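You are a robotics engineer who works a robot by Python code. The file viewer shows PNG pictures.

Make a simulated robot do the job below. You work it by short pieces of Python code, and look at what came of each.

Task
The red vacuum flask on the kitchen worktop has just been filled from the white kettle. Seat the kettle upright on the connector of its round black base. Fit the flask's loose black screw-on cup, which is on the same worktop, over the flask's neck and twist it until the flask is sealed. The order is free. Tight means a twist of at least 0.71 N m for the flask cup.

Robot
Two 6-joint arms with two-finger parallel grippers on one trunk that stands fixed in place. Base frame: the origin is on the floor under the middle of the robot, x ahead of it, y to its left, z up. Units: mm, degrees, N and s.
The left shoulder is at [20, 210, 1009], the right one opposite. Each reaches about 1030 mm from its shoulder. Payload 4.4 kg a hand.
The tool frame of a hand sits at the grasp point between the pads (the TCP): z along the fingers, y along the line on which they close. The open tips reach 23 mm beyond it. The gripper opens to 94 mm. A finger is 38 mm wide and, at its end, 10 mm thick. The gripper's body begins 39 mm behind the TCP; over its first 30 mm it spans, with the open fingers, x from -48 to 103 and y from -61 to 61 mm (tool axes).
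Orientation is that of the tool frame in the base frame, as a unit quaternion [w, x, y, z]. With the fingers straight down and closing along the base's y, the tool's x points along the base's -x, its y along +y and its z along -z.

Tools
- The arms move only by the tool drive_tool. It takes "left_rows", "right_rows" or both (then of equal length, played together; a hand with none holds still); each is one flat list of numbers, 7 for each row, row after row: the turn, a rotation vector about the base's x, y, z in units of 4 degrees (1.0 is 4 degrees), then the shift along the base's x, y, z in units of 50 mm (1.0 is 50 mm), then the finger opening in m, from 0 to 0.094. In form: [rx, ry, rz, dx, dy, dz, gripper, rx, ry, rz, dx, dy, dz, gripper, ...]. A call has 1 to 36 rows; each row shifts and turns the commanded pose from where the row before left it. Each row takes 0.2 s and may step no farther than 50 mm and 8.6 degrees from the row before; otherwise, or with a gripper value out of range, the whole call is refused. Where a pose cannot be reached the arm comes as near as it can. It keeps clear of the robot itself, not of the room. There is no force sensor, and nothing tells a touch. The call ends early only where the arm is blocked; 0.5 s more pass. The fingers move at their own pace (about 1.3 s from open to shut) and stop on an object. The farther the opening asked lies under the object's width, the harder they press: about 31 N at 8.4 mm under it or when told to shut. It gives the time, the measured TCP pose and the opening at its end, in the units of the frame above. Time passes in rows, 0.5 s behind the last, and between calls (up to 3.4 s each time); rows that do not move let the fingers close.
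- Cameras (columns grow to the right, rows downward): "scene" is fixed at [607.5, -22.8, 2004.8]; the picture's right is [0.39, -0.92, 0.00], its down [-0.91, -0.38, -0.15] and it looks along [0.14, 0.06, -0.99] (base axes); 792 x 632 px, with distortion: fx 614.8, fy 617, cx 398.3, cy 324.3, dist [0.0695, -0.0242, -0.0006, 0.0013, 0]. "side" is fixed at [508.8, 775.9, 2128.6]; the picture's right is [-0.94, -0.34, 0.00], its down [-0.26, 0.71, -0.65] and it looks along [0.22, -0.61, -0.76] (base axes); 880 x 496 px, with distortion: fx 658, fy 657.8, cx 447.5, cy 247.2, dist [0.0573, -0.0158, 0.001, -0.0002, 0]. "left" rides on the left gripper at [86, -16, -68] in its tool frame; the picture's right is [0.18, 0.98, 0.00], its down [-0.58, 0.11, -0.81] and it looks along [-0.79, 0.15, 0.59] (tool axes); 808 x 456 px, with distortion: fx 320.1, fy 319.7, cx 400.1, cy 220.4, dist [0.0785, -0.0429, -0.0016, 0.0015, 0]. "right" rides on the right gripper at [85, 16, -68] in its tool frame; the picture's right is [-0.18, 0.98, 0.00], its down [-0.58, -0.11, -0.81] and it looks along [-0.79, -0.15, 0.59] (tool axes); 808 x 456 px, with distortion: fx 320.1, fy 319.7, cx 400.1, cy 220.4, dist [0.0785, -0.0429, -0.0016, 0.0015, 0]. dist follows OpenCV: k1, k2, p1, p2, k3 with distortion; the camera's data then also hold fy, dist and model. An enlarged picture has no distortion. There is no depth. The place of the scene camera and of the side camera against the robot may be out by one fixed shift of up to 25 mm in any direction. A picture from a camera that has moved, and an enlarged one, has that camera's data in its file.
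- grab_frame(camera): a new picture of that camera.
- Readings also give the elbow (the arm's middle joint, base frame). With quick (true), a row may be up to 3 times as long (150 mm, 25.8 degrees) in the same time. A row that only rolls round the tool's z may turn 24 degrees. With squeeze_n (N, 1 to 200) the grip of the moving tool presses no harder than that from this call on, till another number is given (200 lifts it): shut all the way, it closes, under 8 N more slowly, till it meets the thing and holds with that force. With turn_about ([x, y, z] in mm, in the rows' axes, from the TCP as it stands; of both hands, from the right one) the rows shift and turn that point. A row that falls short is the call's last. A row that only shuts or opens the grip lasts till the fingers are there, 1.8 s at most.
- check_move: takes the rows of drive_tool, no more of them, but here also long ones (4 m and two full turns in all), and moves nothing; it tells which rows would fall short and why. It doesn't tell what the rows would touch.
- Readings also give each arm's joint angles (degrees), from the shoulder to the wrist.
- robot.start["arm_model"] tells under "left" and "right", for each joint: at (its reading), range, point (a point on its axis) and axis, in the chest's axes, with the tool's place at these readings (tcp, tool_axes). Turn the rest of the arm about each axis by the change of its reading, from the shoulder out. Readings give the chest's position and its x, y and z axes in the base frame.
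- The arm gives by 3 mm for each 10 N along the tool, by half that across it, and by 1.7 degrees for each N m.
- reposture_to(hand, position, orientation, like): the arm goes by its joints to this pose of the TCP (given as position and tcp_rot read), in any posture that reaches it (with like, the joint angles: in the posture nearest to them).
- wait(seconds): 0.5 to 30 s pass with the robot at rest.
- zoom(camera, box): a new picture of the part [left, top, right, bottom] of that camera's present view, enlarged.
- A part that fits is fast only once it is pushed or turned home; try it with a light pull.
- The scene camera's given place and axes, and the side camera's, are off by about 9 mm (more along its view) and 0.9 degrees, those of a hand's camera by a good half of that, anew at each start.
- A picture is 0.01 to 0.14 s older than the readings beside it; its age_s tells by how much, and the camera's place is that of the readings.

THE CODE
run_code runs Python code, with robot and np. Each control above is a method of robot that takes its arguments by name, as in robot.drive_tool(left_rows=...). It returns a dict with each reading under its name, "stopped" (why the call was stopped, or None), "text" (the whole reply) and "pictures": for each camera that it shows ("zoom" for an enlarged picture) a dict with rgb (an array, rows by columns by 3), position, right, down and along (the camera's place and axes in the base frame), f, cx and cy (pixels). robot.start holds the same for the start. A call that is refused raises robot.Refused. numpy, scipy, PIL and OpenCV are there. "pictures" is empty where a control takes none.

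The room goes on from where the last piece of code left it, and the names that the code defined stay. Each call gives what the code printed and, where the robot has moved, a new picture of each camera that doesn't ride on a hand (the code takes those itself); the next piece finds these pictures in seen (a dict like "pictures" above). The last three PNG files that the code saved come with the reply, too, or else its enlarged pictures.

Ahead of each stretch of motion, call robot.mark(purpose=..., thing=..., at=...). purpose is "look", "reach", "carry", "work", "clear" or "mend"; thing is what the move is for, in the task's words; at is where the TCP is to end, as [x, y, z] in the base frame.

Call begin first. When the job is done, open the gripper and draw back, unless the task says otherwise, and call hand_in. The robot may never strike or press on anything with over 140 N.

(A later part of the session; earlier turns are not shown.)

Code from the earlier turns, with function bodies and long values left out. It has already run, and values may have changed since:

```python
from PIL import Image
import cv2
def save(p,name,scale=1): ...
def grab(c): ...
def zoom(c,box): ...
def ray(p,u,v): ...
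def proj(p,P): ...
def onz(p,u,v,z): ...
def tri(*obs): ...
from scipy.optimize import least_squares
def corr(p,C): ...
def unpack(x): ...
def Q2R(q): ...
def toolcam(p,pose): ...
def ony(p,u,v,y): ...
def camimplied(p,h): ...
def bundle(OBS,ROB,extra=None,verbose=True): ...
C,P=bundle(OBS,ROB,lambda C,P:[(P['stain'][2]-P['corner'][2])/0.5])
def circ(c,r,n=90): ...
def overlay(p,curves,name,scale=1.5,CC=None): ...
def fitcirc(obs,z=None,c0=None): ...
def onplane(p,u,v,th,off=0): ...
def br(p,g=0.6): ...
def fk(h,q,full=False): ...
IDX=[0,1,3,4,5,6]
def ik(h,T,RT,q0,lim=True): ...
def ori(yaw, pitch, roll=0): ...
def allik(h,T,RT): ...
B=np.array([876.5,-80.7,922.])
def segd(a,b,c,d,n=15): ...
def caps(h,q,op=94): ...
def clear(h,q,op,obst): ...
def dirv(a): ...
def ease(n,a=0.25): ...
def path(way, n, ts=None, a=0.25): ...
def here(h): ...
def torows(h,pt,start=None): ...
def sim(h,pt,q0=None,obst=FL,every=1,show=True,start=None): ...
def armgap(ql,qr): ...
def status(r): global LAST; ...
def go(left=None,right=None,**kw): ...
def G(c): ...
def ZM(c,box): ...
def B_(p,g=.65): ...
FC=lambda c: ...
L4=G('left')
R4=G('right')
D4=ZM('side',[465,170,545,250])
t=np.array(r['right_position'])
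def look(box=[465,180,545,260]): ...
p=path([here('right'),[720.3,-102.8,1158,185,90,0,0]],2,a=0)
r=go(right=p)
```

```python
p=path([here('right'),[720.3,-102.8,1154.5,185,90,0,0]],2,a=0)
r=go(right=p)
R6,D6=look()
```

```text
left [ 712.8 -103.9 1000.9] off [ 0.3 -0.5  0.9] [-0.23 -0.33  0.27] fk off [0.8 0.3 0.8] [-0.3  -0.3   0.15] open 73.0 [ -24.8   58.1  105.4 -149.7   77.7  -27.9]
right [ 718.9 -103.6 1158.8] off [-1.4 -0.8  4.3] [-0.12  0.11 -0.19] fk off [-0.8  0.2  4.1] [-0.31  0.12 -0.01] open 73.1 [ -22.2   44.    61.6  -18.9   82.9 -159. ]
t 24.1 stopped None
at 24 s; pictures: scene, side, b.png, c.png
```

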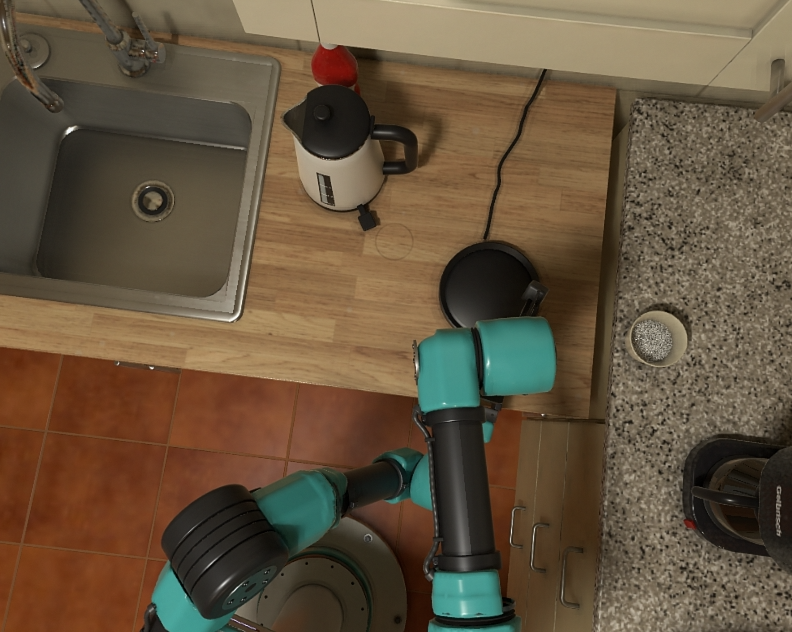

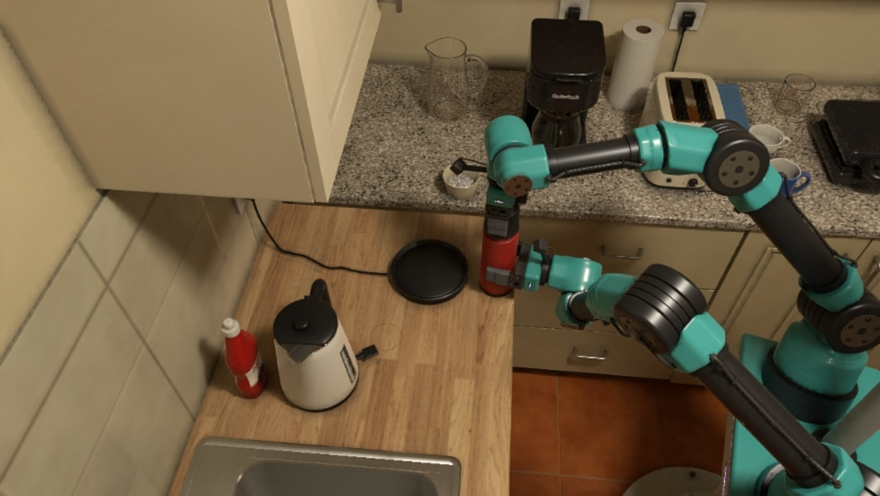

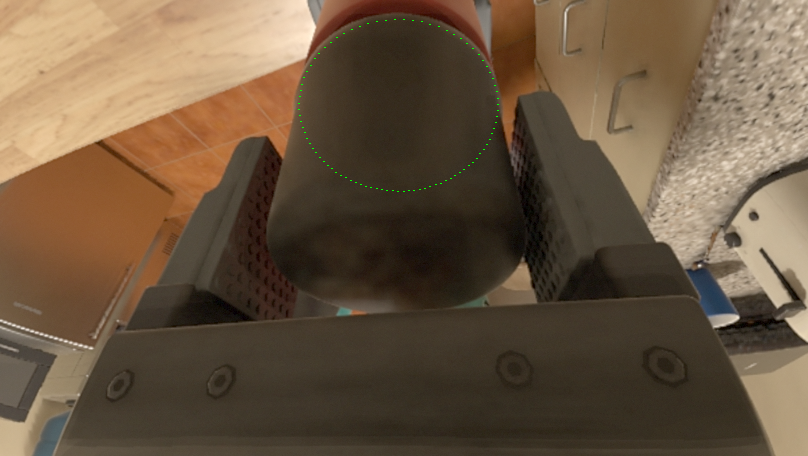

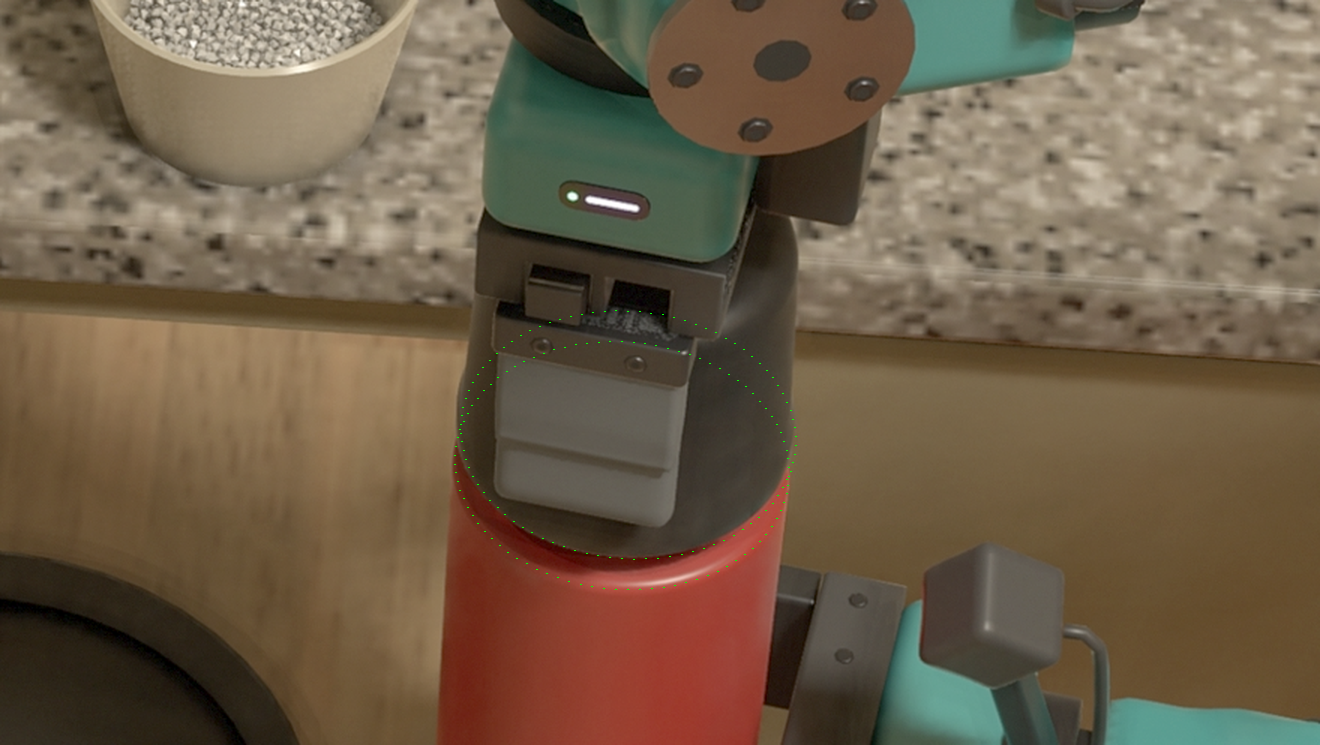

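```python
robot.mark(purpose='work',thing="twist the cup clockwise on the flask",at=[720,-103,1154])
def twist(deg,n,dz=0,a=.2,**kw):
    h=here('right');g=list(h);g[3]-=deg;g[2]+=dz
    return go(right=path([h,g],n,a=a),**kw)
r=twist(120,9)
R7,D7=look()
```

```text
left [ 713.3 -103.5 1000.5] off [ 0.8 -0.1  0.5] [-0.32 -0.1   0.19] fk off [1.  0.3 1.3] [-0.26 -0.11  0.04] open 73.0 [ -24.8   58.   105.4 -149.7   77.4  -28. ]
right [ 718.5 -103.2 1157.3] off [-1.8 -0.4  2.8] [-0.31  0.48 -0.07] fk off [-1.2 -0.7  4.2] [-0.27  0.52 -0.1 ] open 73.1 [-22.1  44.1  61.3 -18.7  83.4 -39.1]
t 26.2 stopped None
at 26 s; pictures: scene, side, b.png, c.png
```

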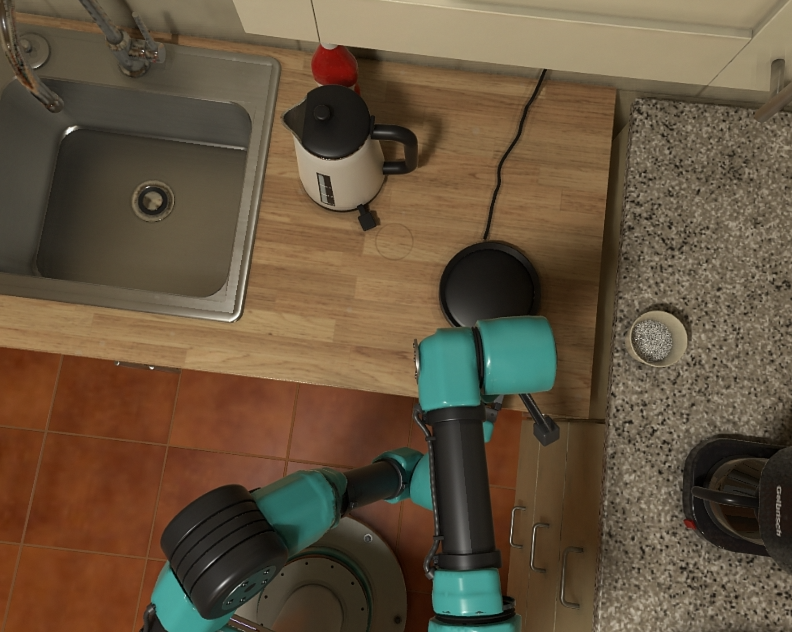

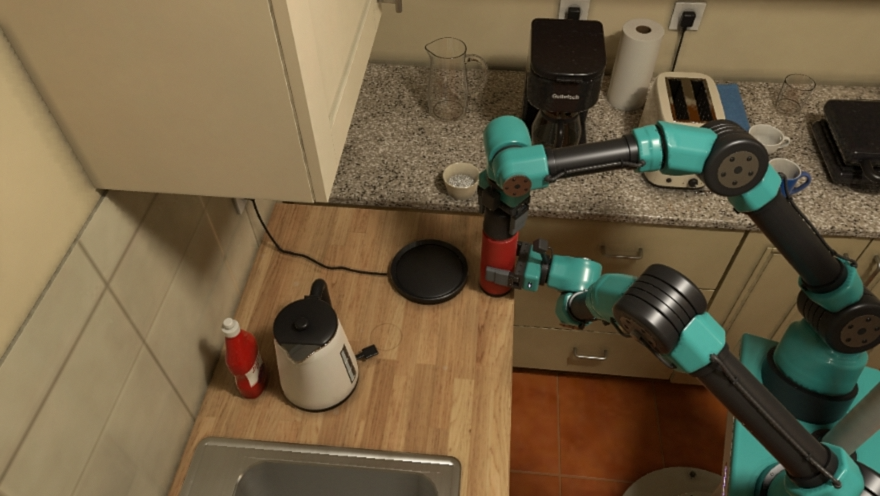

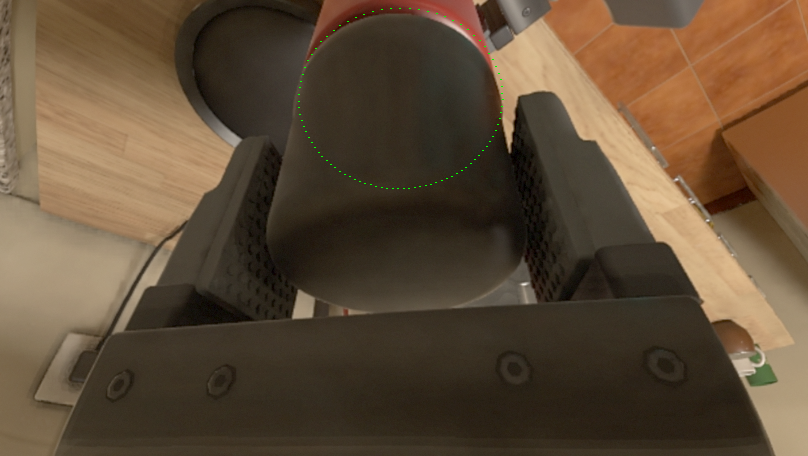

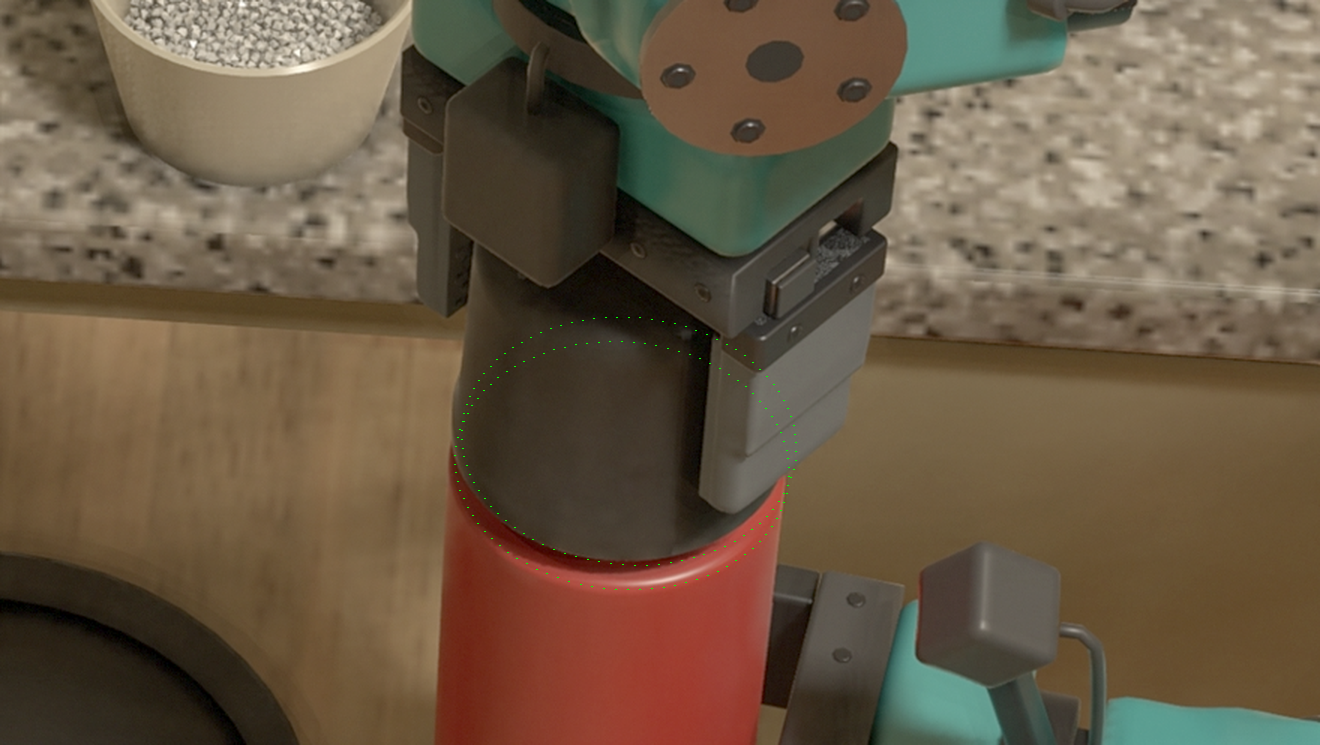

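```python
r=twist(100,8)
R8,D8=look()
```

```text
left [ 713.3 -103.8 1000.5] off [ 0.8 -0.4  0.5] [ 0.   -0.08 -0.14] fk off [ 0.7 -0.2  0.4] [ 0.01 -0.14 -0.03] open 73.0 [ -24.8   58.1  105.4 -149.8   77.5  -28.2]
right [ 717.3 -103.4 1157.1] off [-3.  -0.6  2.6] [-0.18  0.18  0.2 ] fk off [-1.6 -0.1  3.1] [0.06 0.1  0.22] open 73.1 [-22.1  43.8  62.  -18.6  82.5  60.7]
t 28.1 stopped None
at 28 s; pictures: scene, side, b.png, c.png
```

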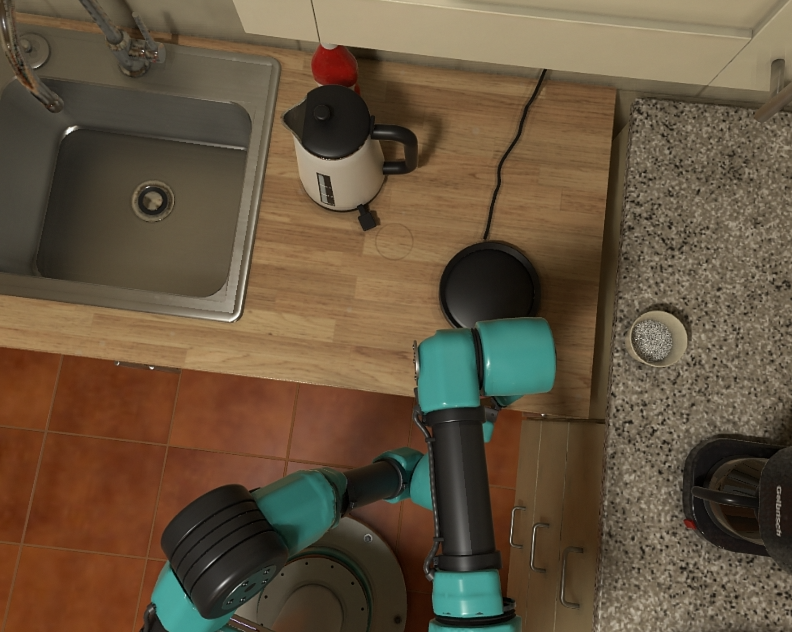

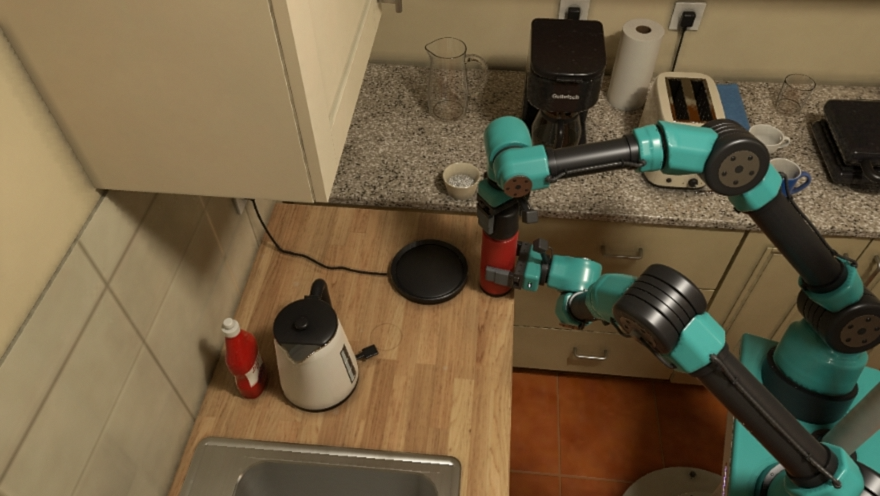

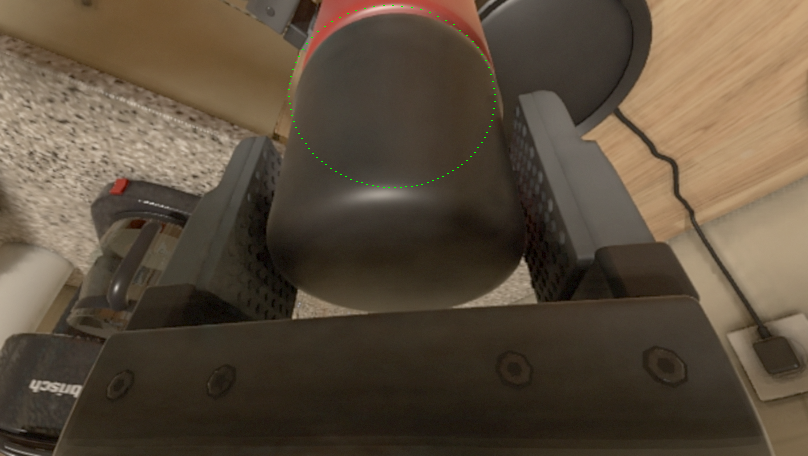

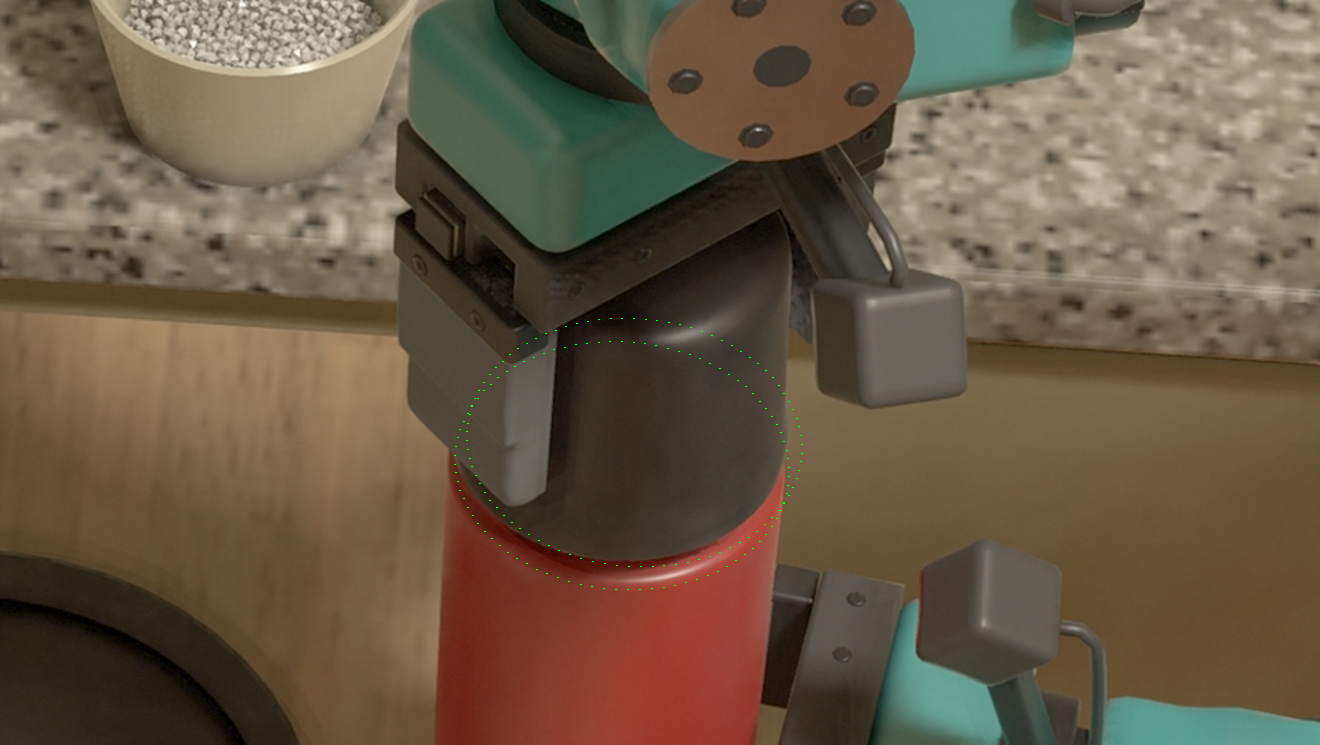

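```python
r=twist(100,9)
R9,D9=look()
```

```text
left [ 713.2 -103.7 1000.5] off [ 0.7 -0.3  0.5] [ 0.01 -0.24 -0.3 ] fk off [ 0.6 -0.4  0.8] [-0.05 -0.28 -0.07] open 73.0 [ -24.8   58.1  105.4 -149.9   77.6  -28.1]
right [ 719.6 -102.9 1155.2] off [-0.7 -0.1  0.7] [-0.22  0.53  0.18] fk off [-0.4  0.4  1.8] [-0.21  0.42  0.2 ] open 73.1 [-22.1  44.2  61.5 -18.7  83.  160.7]
t 30.2 stopped None
at 30 s; pictures: scene, side, b.png, c.png
```

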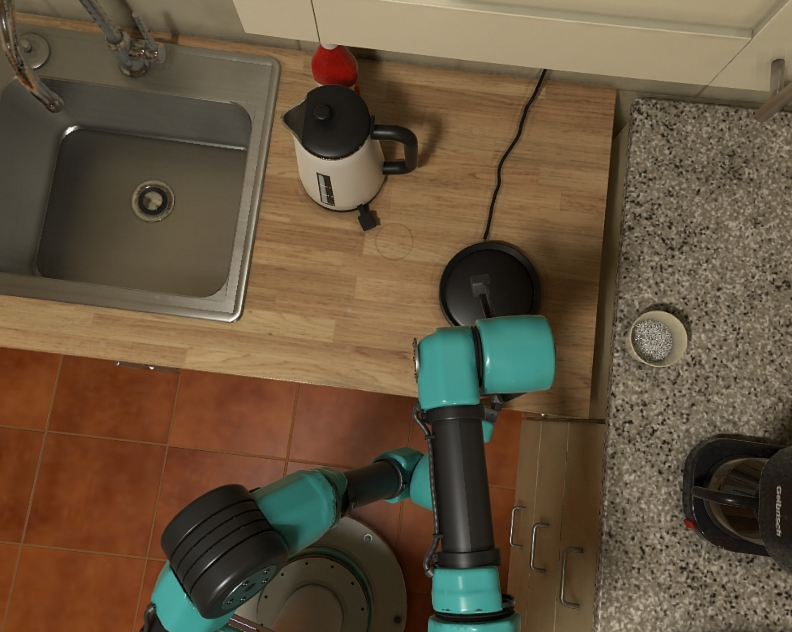

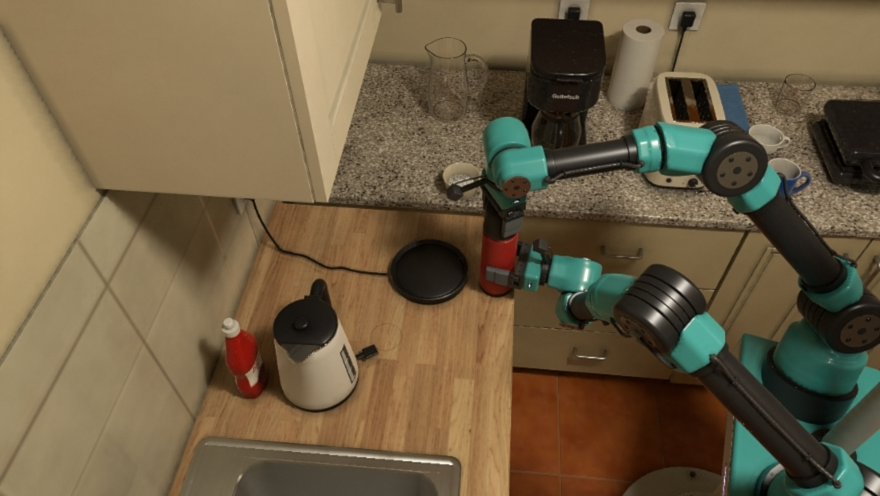

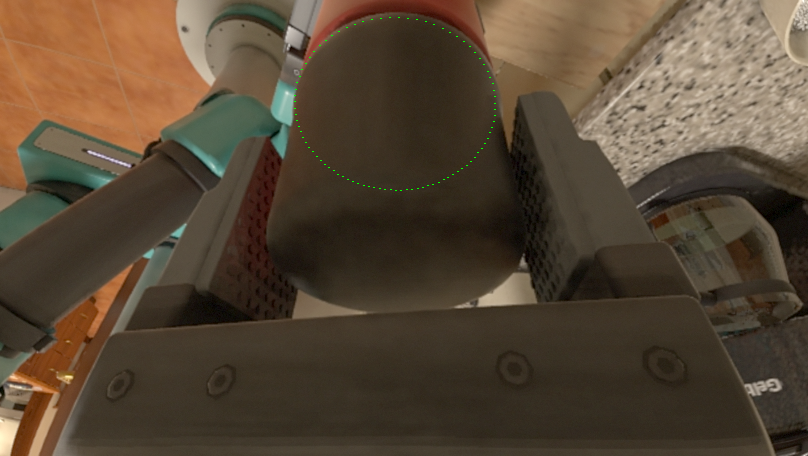

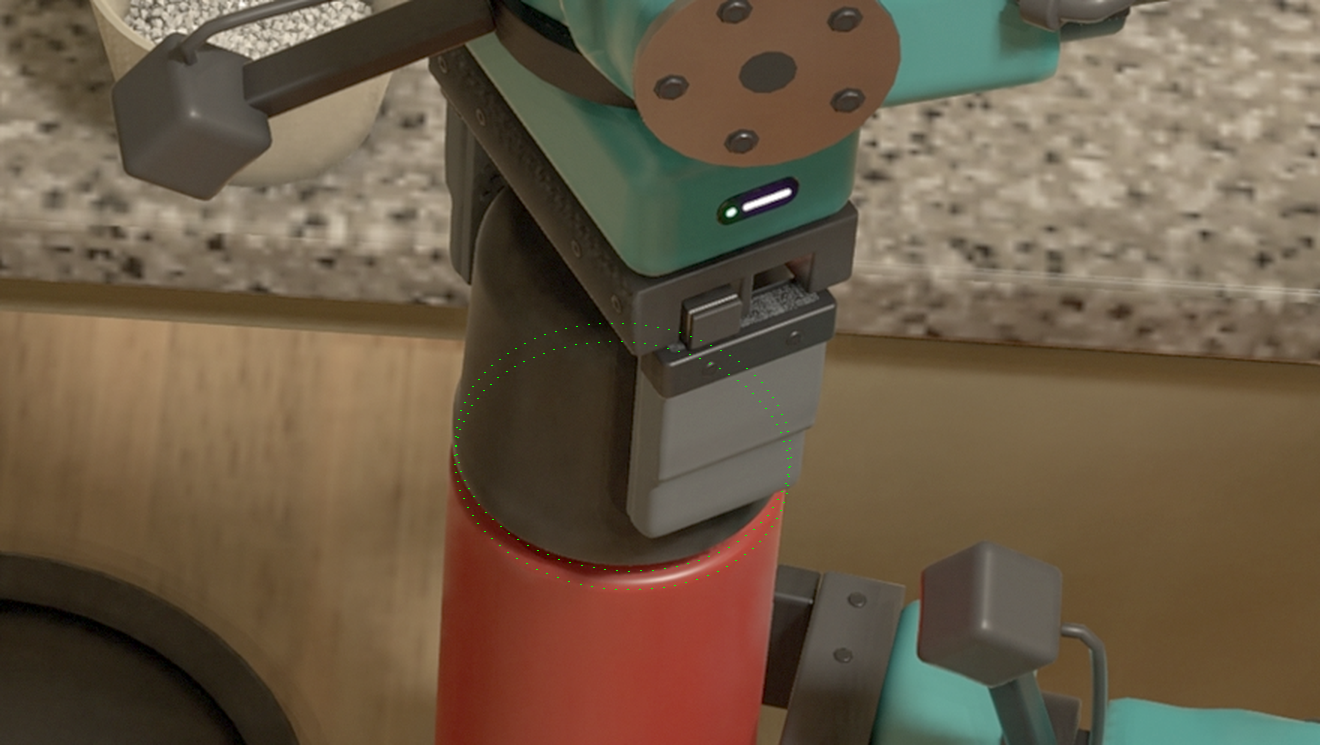

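```python
robot.mark(purpose='work',thing="wind the wrist back and twist the cup further",at=[720,-103,1152])
h=here('right');o=list(h);o[6]=90
p=path([h,o],1,a=0)
g=list(o);g[3]+=320
p+=path([o,g],17,a=.15)
p.append((p[-1][0],p[-1][1],0,p[-1][3]))
r=go(right=p)
h=here('right');g=list(h);g[2]-=2.5
g2=list(g);g2[3]-=90
r=go(right=path([h,g],1,a=0)+path([g,g2],7,a=.2))
R10,D10=look()
```

```text
left [ 711.7 -103.6 1000.9] off [-0.8 -0.2  0.9] [-0.23 -0.25 -0.06] fk off [-0.2 -0.8  0.6] [-0.26 -0.25  0.03] open 73.0 [ -24.9   58.1  105.5 -149.7   77.7  -27.9]
right [ 720.3 -102.8 1154.1] off [ 0.   0.  -0.4] [-0.11 -0.    0.04] fk off [ 0.3  0.2 -1.1] [-0.09  0.03  0.08] open 72.6 [ -22.    44.1   62.1  -18.8   82.1 -159.1]
t 35.8 stopped None
left [ 713.8 -101.6 1000.5] off [1.3 1.8 0.5] [-0.4  -0.1  -1.03] fk off [2.  1.4 0.9] [-0.36 -0.1  -1.08] open 73.0 [ -24.3   57.8  105.5 -151.2   76.7  -27.6]
right [ 718.4 -104.2 1153.1] off [-1.9 -1.4  1.1] [-0.85  0.94  1.16] fk off [-1.2 -1.2  0.9] [-0.88  0.99  1.18] open 71.7 [-22.   44.4  61.7 -19.1  83.4 -70.2]
t 38.3 stopped None
at 38 s; pictures: scene, side, b.png, c.png
```

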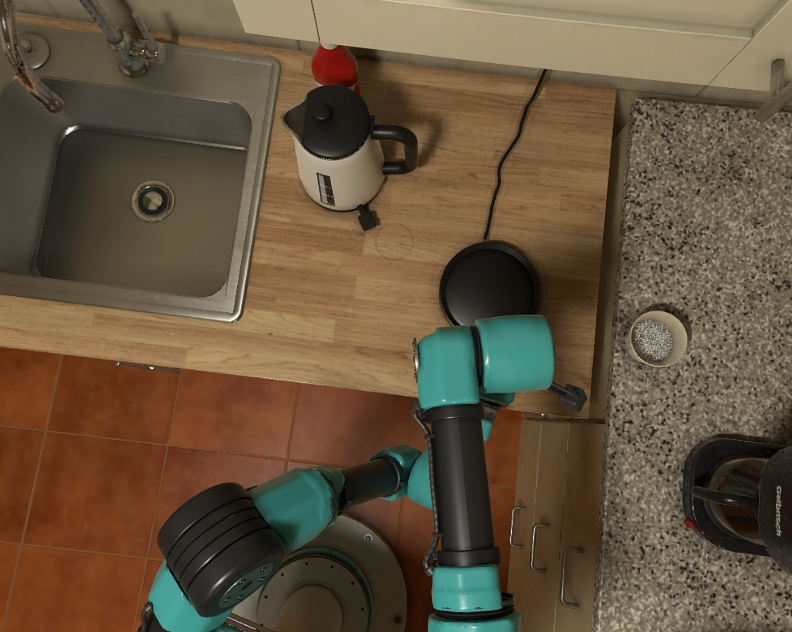

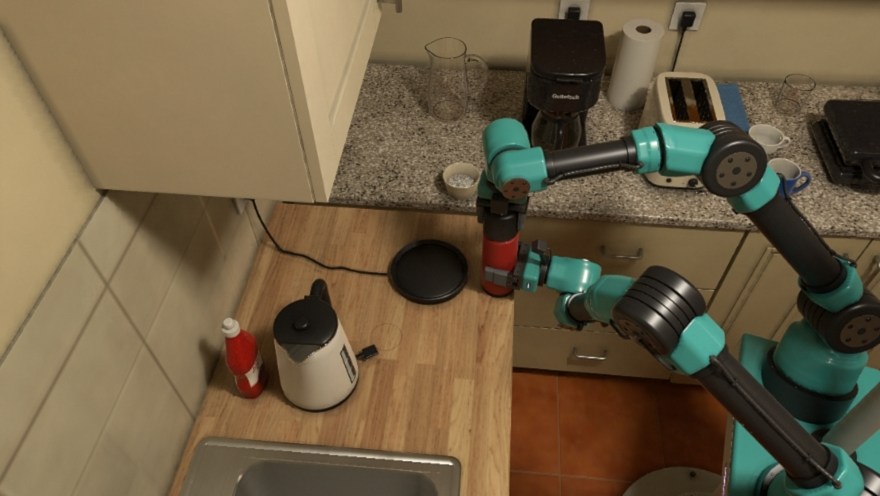

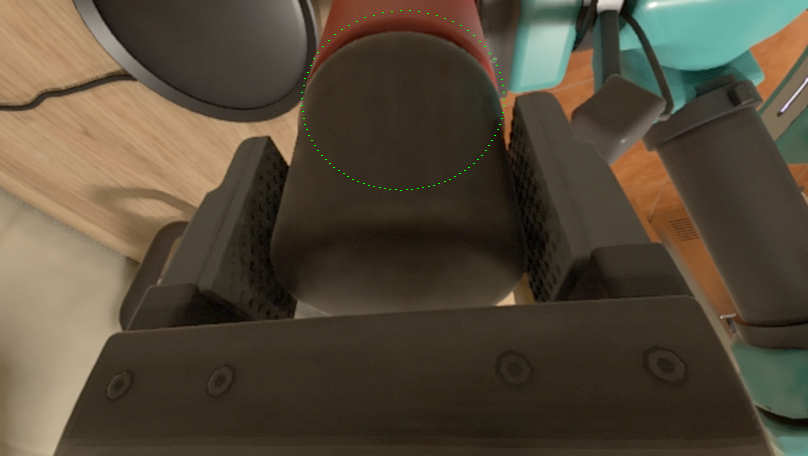

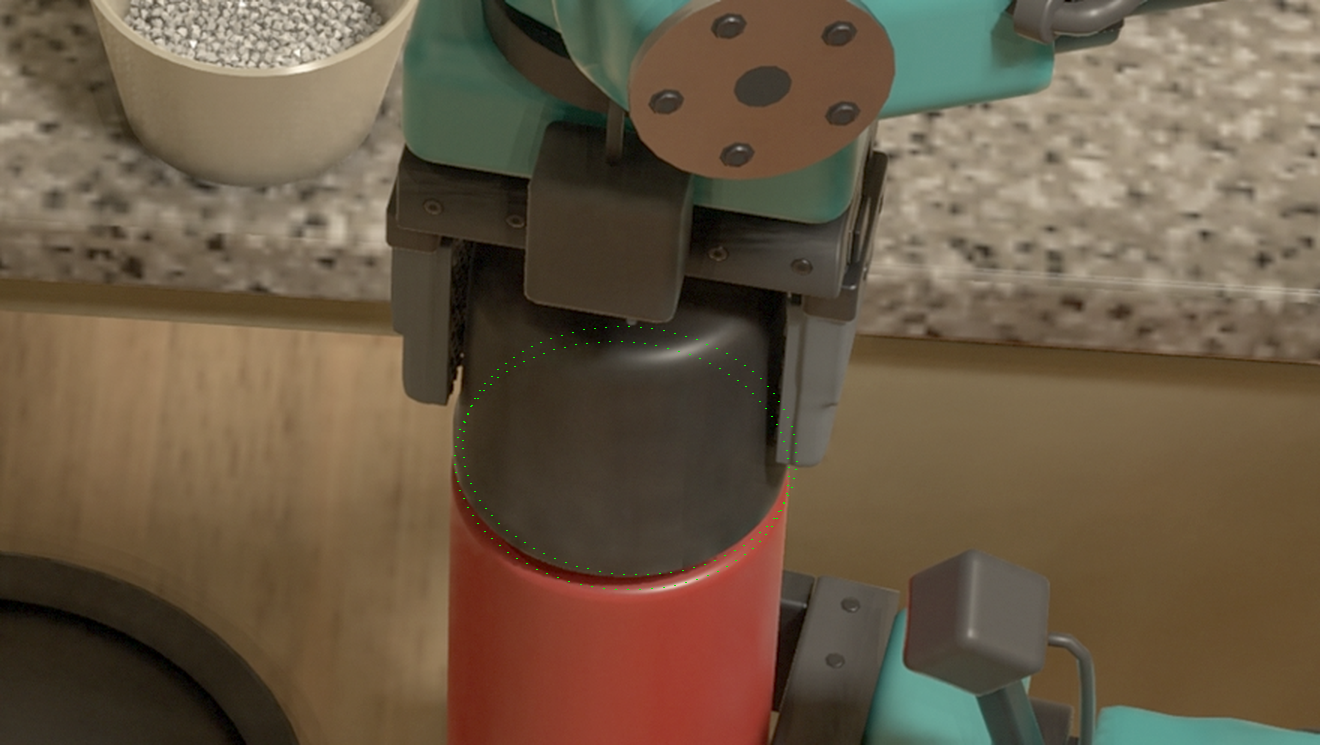

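```python
L10=G('left');D11=ZM('side',[455,190,560,310])
overlay(B_(L10),FC([719.5,-103.3])[2:],'a.png');overlay(B_(D11),FC([719.5,-103.3])[1:],'b.png')
def hp(p):
    g=p['rgb'].astype(float).mean(2);g=cv2.GaussianBlur(g,(0,0),1.5)-cv2.GaussianBlur(g,(0,0),14);return np.clip(128+g*35,0,255).astype(np.uint8)
Image.fromarray(np.vstack([hp(L4)[:300,200:700],hp(L10)[:300,200:700]])).resize((750,900)).save('c.png')
```

```text
at 38 s; pictures: a.png, b.png, c.png
```

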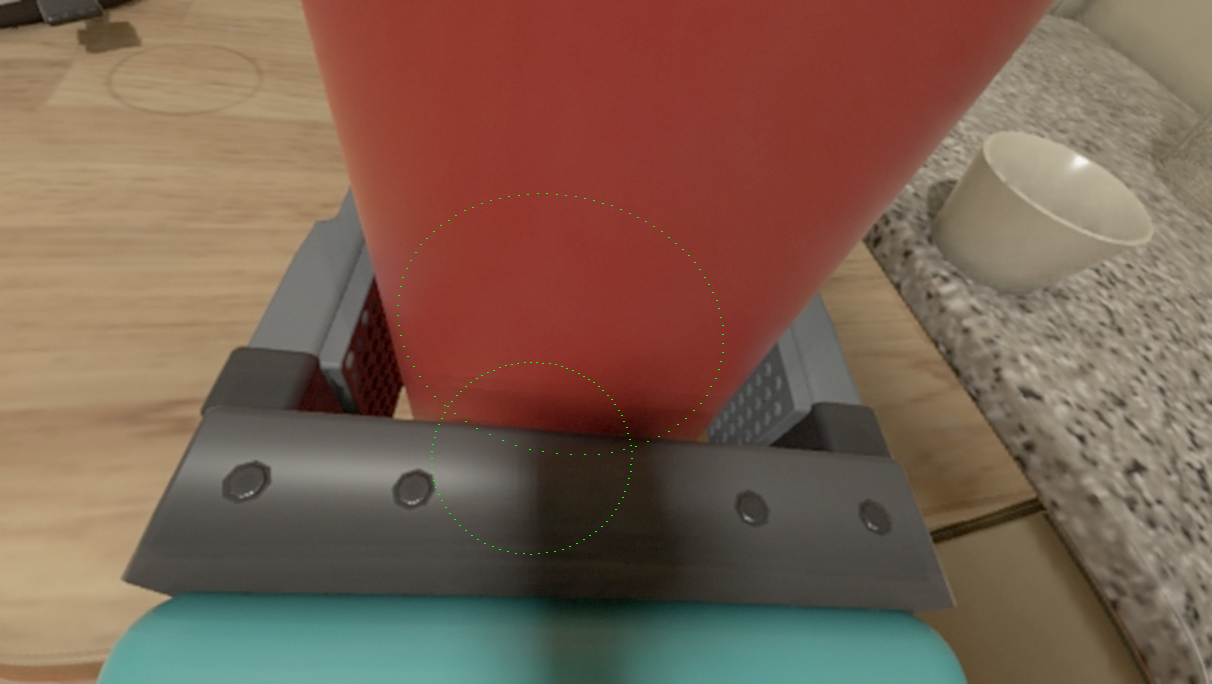

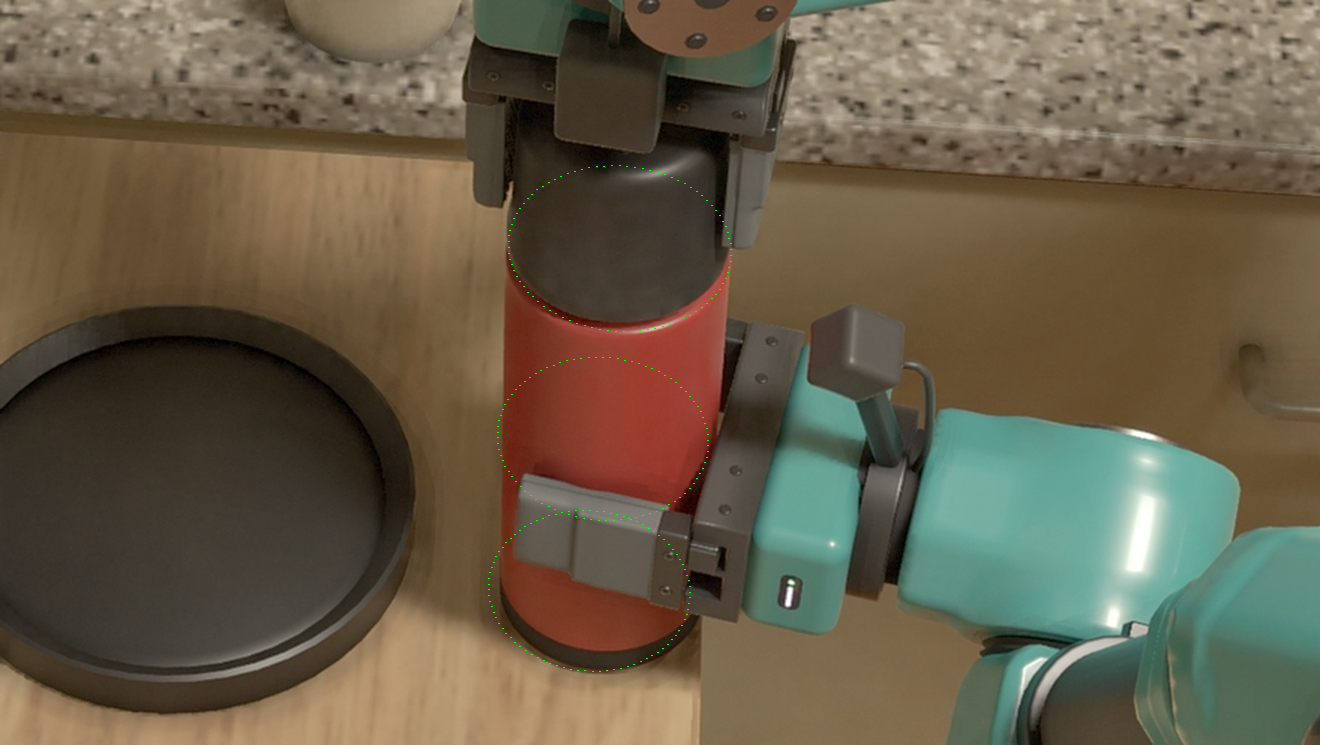

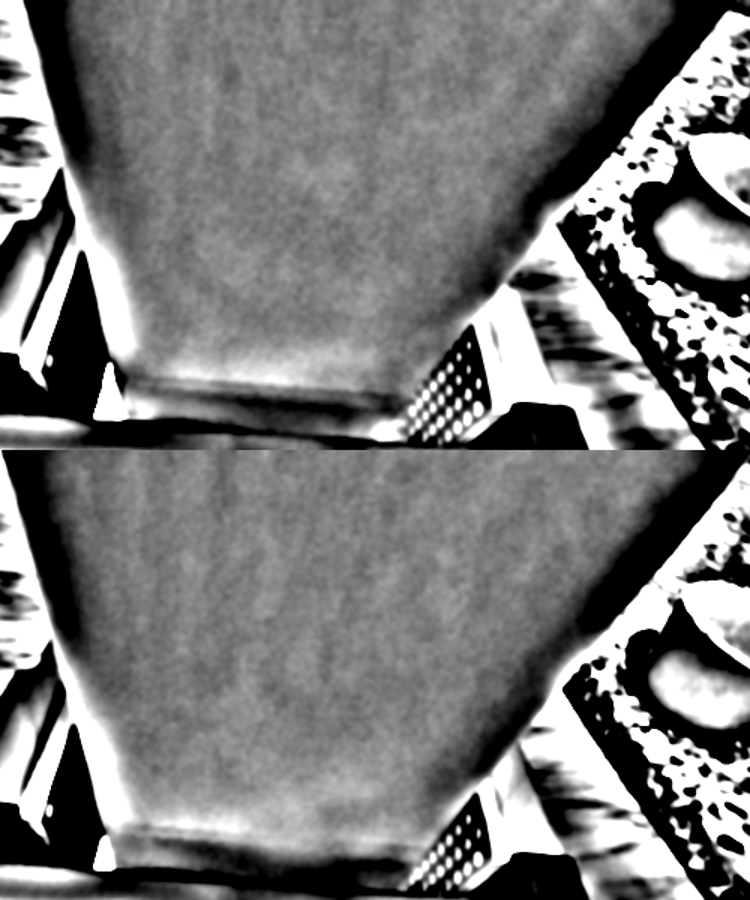

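```python
def redmask(p):
    a=p['rgb'].astype(float);return (a[...,0]-a[...,1])/(a[...,0]+a[...,1]+10)
def sil(p,rows,thr=.22,c0=None):
    m=cv2.GaussianBlur(redmask(p),(0,0),.8);out=[]
    for v in rows:
        u0=c0(v) if c0 else m.shape[1]//2
        if m[v,u0]<thr: continue
        for s in(-1,1):
            u=u0
            while 0<u<m.shape[1]-1 and m[v,u+s]>thr: u+=s
            if 0<u<m.shape[1]-1: out.append((p,u+s*(m[v,u]-thr)/(m[v,u]-m[v,u+s]),v))
    return out
def fitaxis(obs,r=37.6,prior=(0,0),w=50):
    rays=[ray(corr(p,C),u,v) for p,u,v in obs]
    def res(x):
        a=np.array([x[2],x[3],1.]);a/=np.linalg.norm(a);c=np.array([x[0],x[1],1000.]);o=[]
        for O,d in rays:
            n=np.cross(a,d);n/=np.linalg.norm(n);o.append(abs((O-c)@n)-r)
        return o+[w*(x[2]-prior[0]),w*(x[3]-prior[1])]
    s=least_squares(res,[719,-103,0,0],loss='soft_l1',f_scale=.3);return s.x,np.std(s.fun)
def unwrap(p,x,zs,ang,r=37.6):
    A,Z=np.meshgrid(np.radians(ang),zs)
    Pn=np.stack([x[0]+x[2]*(Z-1000)+r*np.cos(A),x[1]+x[3]*(Z-1000)+r*np.sin(A),Z],-1)
    uv=proj(corr(p,C),Pn.reshape(-1,3)).reshape(A.shape+(2,)).astype(np.float32)
    return cv2.remap(p['rgb'].astype(np.float32).sum(2),uv[...,0],uv[...,1],cv2.INTER_LINEAR,borderValue=np.nan)
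x4,e=fitaxis(sil(L4,range(5,105,5)),w=5);print(x4,e)
x10,e=fitaxis(sil(L10,range(5,115,5)),w=5);print(x10,e)
def avg(c,n=8,box=None):
    ps=[G(c) if box is None else ZM(c,box) for i in range(n)];q=dict(ps[0]);q['rgb']=np.mean([p['rgb'].astype(float) for p in ps],0);return q
L10a=avg('left')
zs=np.arange(1068,1028,-.25);ang=np.arange(120,230,.4)
def flat(U):
    m=np.isfinite(U);V=np.where(m,np.log(np.maximum(U,1)),0).astype(np.float32);M=m.astype(np.float32)
    b=lambda s:cv2.GaussianBlur(V,(0,0),s)/np.maximum(cv2.GaussianBlur(M,(0,0),s),1e-3)
    d=np.where(m,b(1.2)-b(7),0);return d-np.median(d,0,keepdims=True)*0
U4=flat(unwrap(L4,x4,zs,ang));U10=flat(unwrap(L10a,x10,zs,ang))
Image.fromarray(np.clip(128+np.vstack([U4,U10])*9000,0,255).astype(np.uint8)).resize((825,960)).save('a.png')
```

```text
[ 7.19830123e+02 -1.04668116e+02 -1.16114772e-02 -8.21151161e-03] 0.03803522459586739
[ 7.15307481e+02 -1.03735694e+02  1.51646041e-02  7.79171439e-03] 0.03237942357919695
at 38 s; pictures: a.png
```

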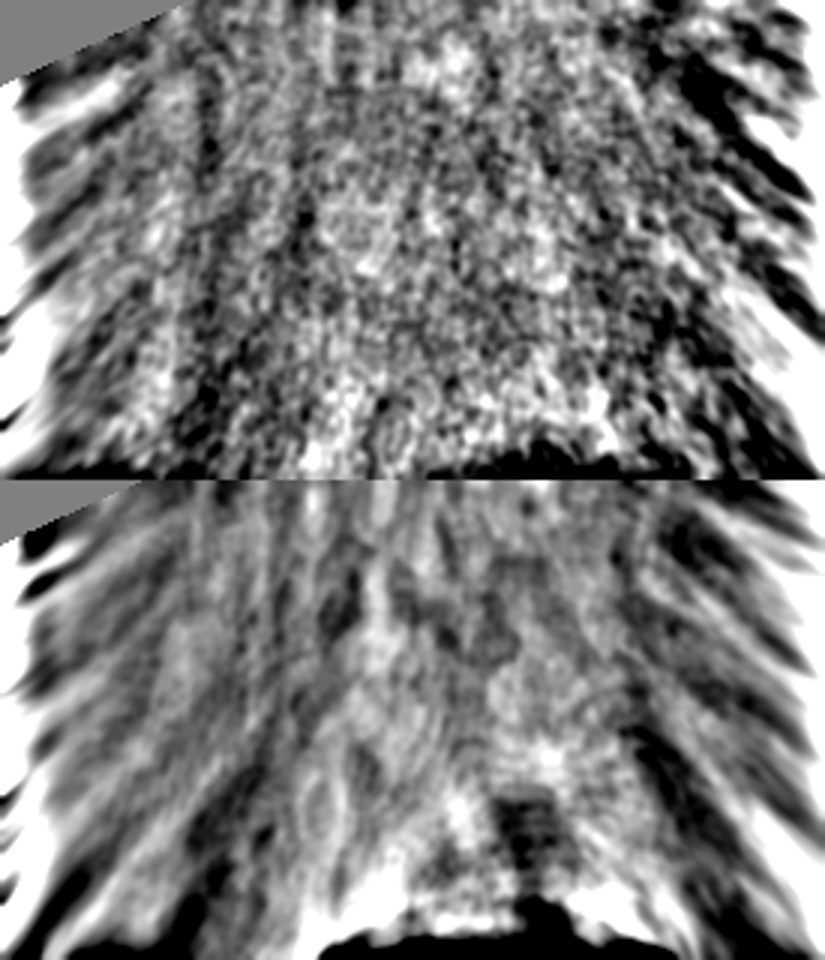

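```python
robot.mark(purpose='work',thing="twist the cup tight",at=[720,-103,1152])
h=here('right');g=list(h);g[3]-=4
r=go(right=path([h,h],1,a=0)+path([h,g],3,a=0),squeeze_n=200)
```

```text
left [ 713.6 -103.1 1000.2] off [1.1 0.3 0.2] [-0.16 -0.01 -2.57] fk off [1.4 1.6 1.1] [-0.18 -0.05 -2.4 ] open 73.2 [ -23.9   57.5  105.8 -152.8   76.   -27.4]
right [ 718.1 -104.6 1153.4] off [-2.2 -1.8  1.4] [-0.66  0.97  2.89] fk off [-1.6 -2.6  1.8] [-0.61  0.95  2.73] open 71.6 [-21.9  44.2  61.8 -18.9  83.3 -67.9]
t 39.5 stopped None
at 39 s; pictures: scene, side
```

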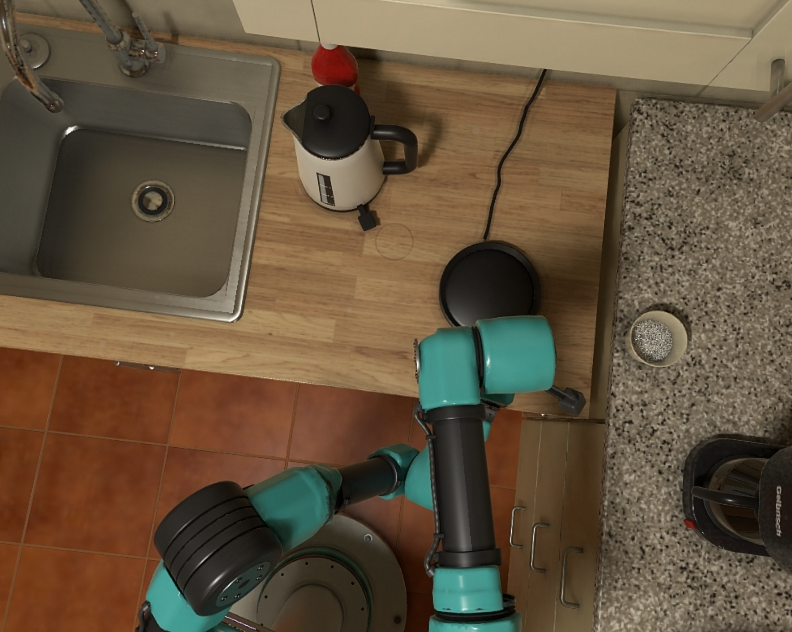

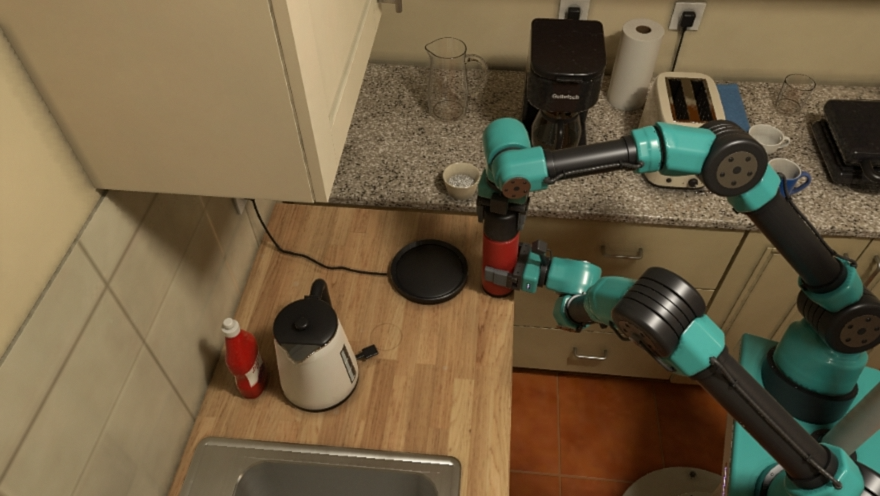

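```python
FL={'flask':(np.array([716,-103,910.]),np.array([716,-103,1135.]),38)}
BAR=np.array([1028.3,134.1,1030.])
for yaw in(12,18,22):
  for pitch in(15,20,25,30):
    s=''
    for z0 in(0,6,12):
        R=ori(yaw,pitch,180);q,e=ik('left',BAR-z0*R[:,2],R,[-9,70,0,45,-109,32,-83]);s+=' | %s e%.1f'%(q.round(0)[IDX].tolist(),e)
    print(yaw,pitch,s)
print()
for psi in(-108,-112,-116,-120):
  for pitch in(15,20,25):
    R=ori(psi,pitch,180);bar=np.array([B[0],B[1],1045])+124.5*dirv(psi+270)
    q,e=ik('left',bar-6*R[:,2],R,[-13,66,0,40,45,91,83]);print(psi,pitch,q.round(0)[IDX],round(e,1),clear('left',q,46,FL))
```

```text
12 15  | [-7.0, 78.0, 33.0, -112.0, 25.0, -81.0] e0.0 | [-7.0, 76.0, 38.0, -117.0, 26.0, -76.0] e0.0 | [-7.0, 74.0, 41.0, -121.0, 26.0, -72.0] e0.0
12 20  | [-9.0, 82.0, 22.0, -86.0, 26.0, -108.0] e0.2 | [-8.0, 77.0, 34.0, -99.0, 26.0, -93.0] e0.0 | [-8.0, 74.0, 39.0, -104.0, 26.0, -88.0] e0.0
12 25  | [-10.0, 81.0, 22.0, -76.0, 29.0, -117.0] e6.9 | [-10.0, 81.0, 22.0, -75.0, 29.0, -118.0] e2.6 | [-10.0, 77.0, 30.0, -81.0, 29.0, -110.0] e0.0
12 30  | [-11.0, 80.0, 22.0, -67.0, 31.0, -124.0] e14.6 | [-11.0, 80.0, 22.0, -66.0, 32.0, -125.0] e10.7 | [-11.0, 80.0, 22.0, -65.0, 33.0, -126.0] e6.9
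18 15  | [-9.0, 84.0, 21.0, -100.0, 31.0, -93.0] e1.6 | [-8.0, 79.0, 31.0, -108.0, 32.0, -84.0] e0.0 | [-8.0, 77.0, 36.0, -112.0, 33.0, -79.0] e0.0
18 20  | [-10.0, 83.0, 22.0, -90.0, 32.0, -102.0] e6.2 | [-10.0, 83.0, 22.0, -89.0, 33.0, -102.0] e1.9 | [-10.0, 79.0, 31.0, -96.0, 33.0, -94.0] e0.0
18 25  | [-11.0, 82.0, 22.0, -81.0, 33.0, -109.0] e12.1 | [-11.0, 82.0, 22.0, -80.0, 34.0, -110.0] e8.2 | [-11.0, 81.0, 22.0, -79.0, 35.0, -111.0] e4.2
18 30  | [-11.0, 81.0, 22.0, -73.0, 35.0, -116.0] e19.1 | [-12.0, 81.0, 22.0, -72.0, 36.0, -117.0] e15.5 | [-12.0, 80.0, 22.0, -71.0, 37.0, -117.0] e11.9
22 15  | [-9.0, 84.0, 21.0, -101.0, 34.0, -91.0] e6.7 | [-10.0, 84.0, 21.0, -100.0, 35.0, -92.0] e2.4 | [-10.0, 81.0, 29.0, -105.0, 36.0, -85.0] e0.0
22 20  | [-10.0, 83.0, 22.0, -92.0, 35.0, -99.0] e11.0 | [-10.0, 83.0, 22.0, -91.0, 36.0, -99.0] e6.9 | [-11.0, 83.0, 22.0, -90.0, 37.0, -100.0] e2.9
22 25  | [-11.0, 82.0, 22.0, -83.0, 36.0, -105.0] e16.5 | [-11.0, 82.0, 22.0, -83.0, 37.0, -106.0] e12.7 | [-12.0, 82.0, 22.0, -82.0, 38.0, -106.0] e9.0
22 30  | [-11.0, 81.0, 22.0, -76.0, 38.0, -112.0] e23.0 | [-12.0, 81.0, 22.0, -75.0, 38.0, -112.0] e19.6 | [-12.0, 81.0, 22.0, -75.0, 39.0, -113.0] e16.2

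-108 15 [-11.  66.  38.  55.  91.  80.] 0.0 {'flask': (15, 'f1'), 'table': (114, 'knuckle')}
-108 20 [-12.  65.  38.  50.  89.  81.] 0.0 {'flask': (15, 'f1'), 'table': (122, 'f1')}
-108 25 [-13.  64.  39.  45.  88.  82.] 0.0 {'flask': (15, 'f1'), 'table': (121, 'f1')}
-112 15 [-10.  69.  31.  54.  97.  82.] 0.0 {'flask': (26, 'f1'), 'table': (114, 'knuckle')}
-112 20 [-11.  68.  32.  50.  96.  82.] 0.0 {'flask': (26, 'f1'), 'table': (122, 'f1')}
-112 25 [-12.  67.  32.  45.  95.  83.] 0.0 {'flask': (26, 'f1'), 'table': (121, 'f1')}
-116 15 [-10.  73.  22.  55. 104.  85.] 0.0 {'flask': (36, 'f1'), 'table': (114, 'knuckle')}
-116 20 [-11.  72.  22.  50. 103.  85.] 0.0 {'flask': (37, 'f1'), 'table': (122, 'f1')}
-116 25 [-12.  71.  23.  45. 102.  84.] 0.0 {'flask': (37, 'f1'), 'table': (121, 'f1')}
-120 15 [ -9.  81.   2.  58. 114.  93.] 2.6 {'flask': (46, 'f1'), 'table': (114, 'knuckle')}
-120 20 [-10.  80.   3.  52. 114.  92.] 2.2 {'flask': (47, 'f1'), 'table': (122, 'f1')}
-120 25 [-11.  80.   3.  47. 114.  91.] 1.6 {'flask': (47, 'f1'), 'table': (121, 'f1')}
at 39 s; pictures: none, as the robot has not moved
```

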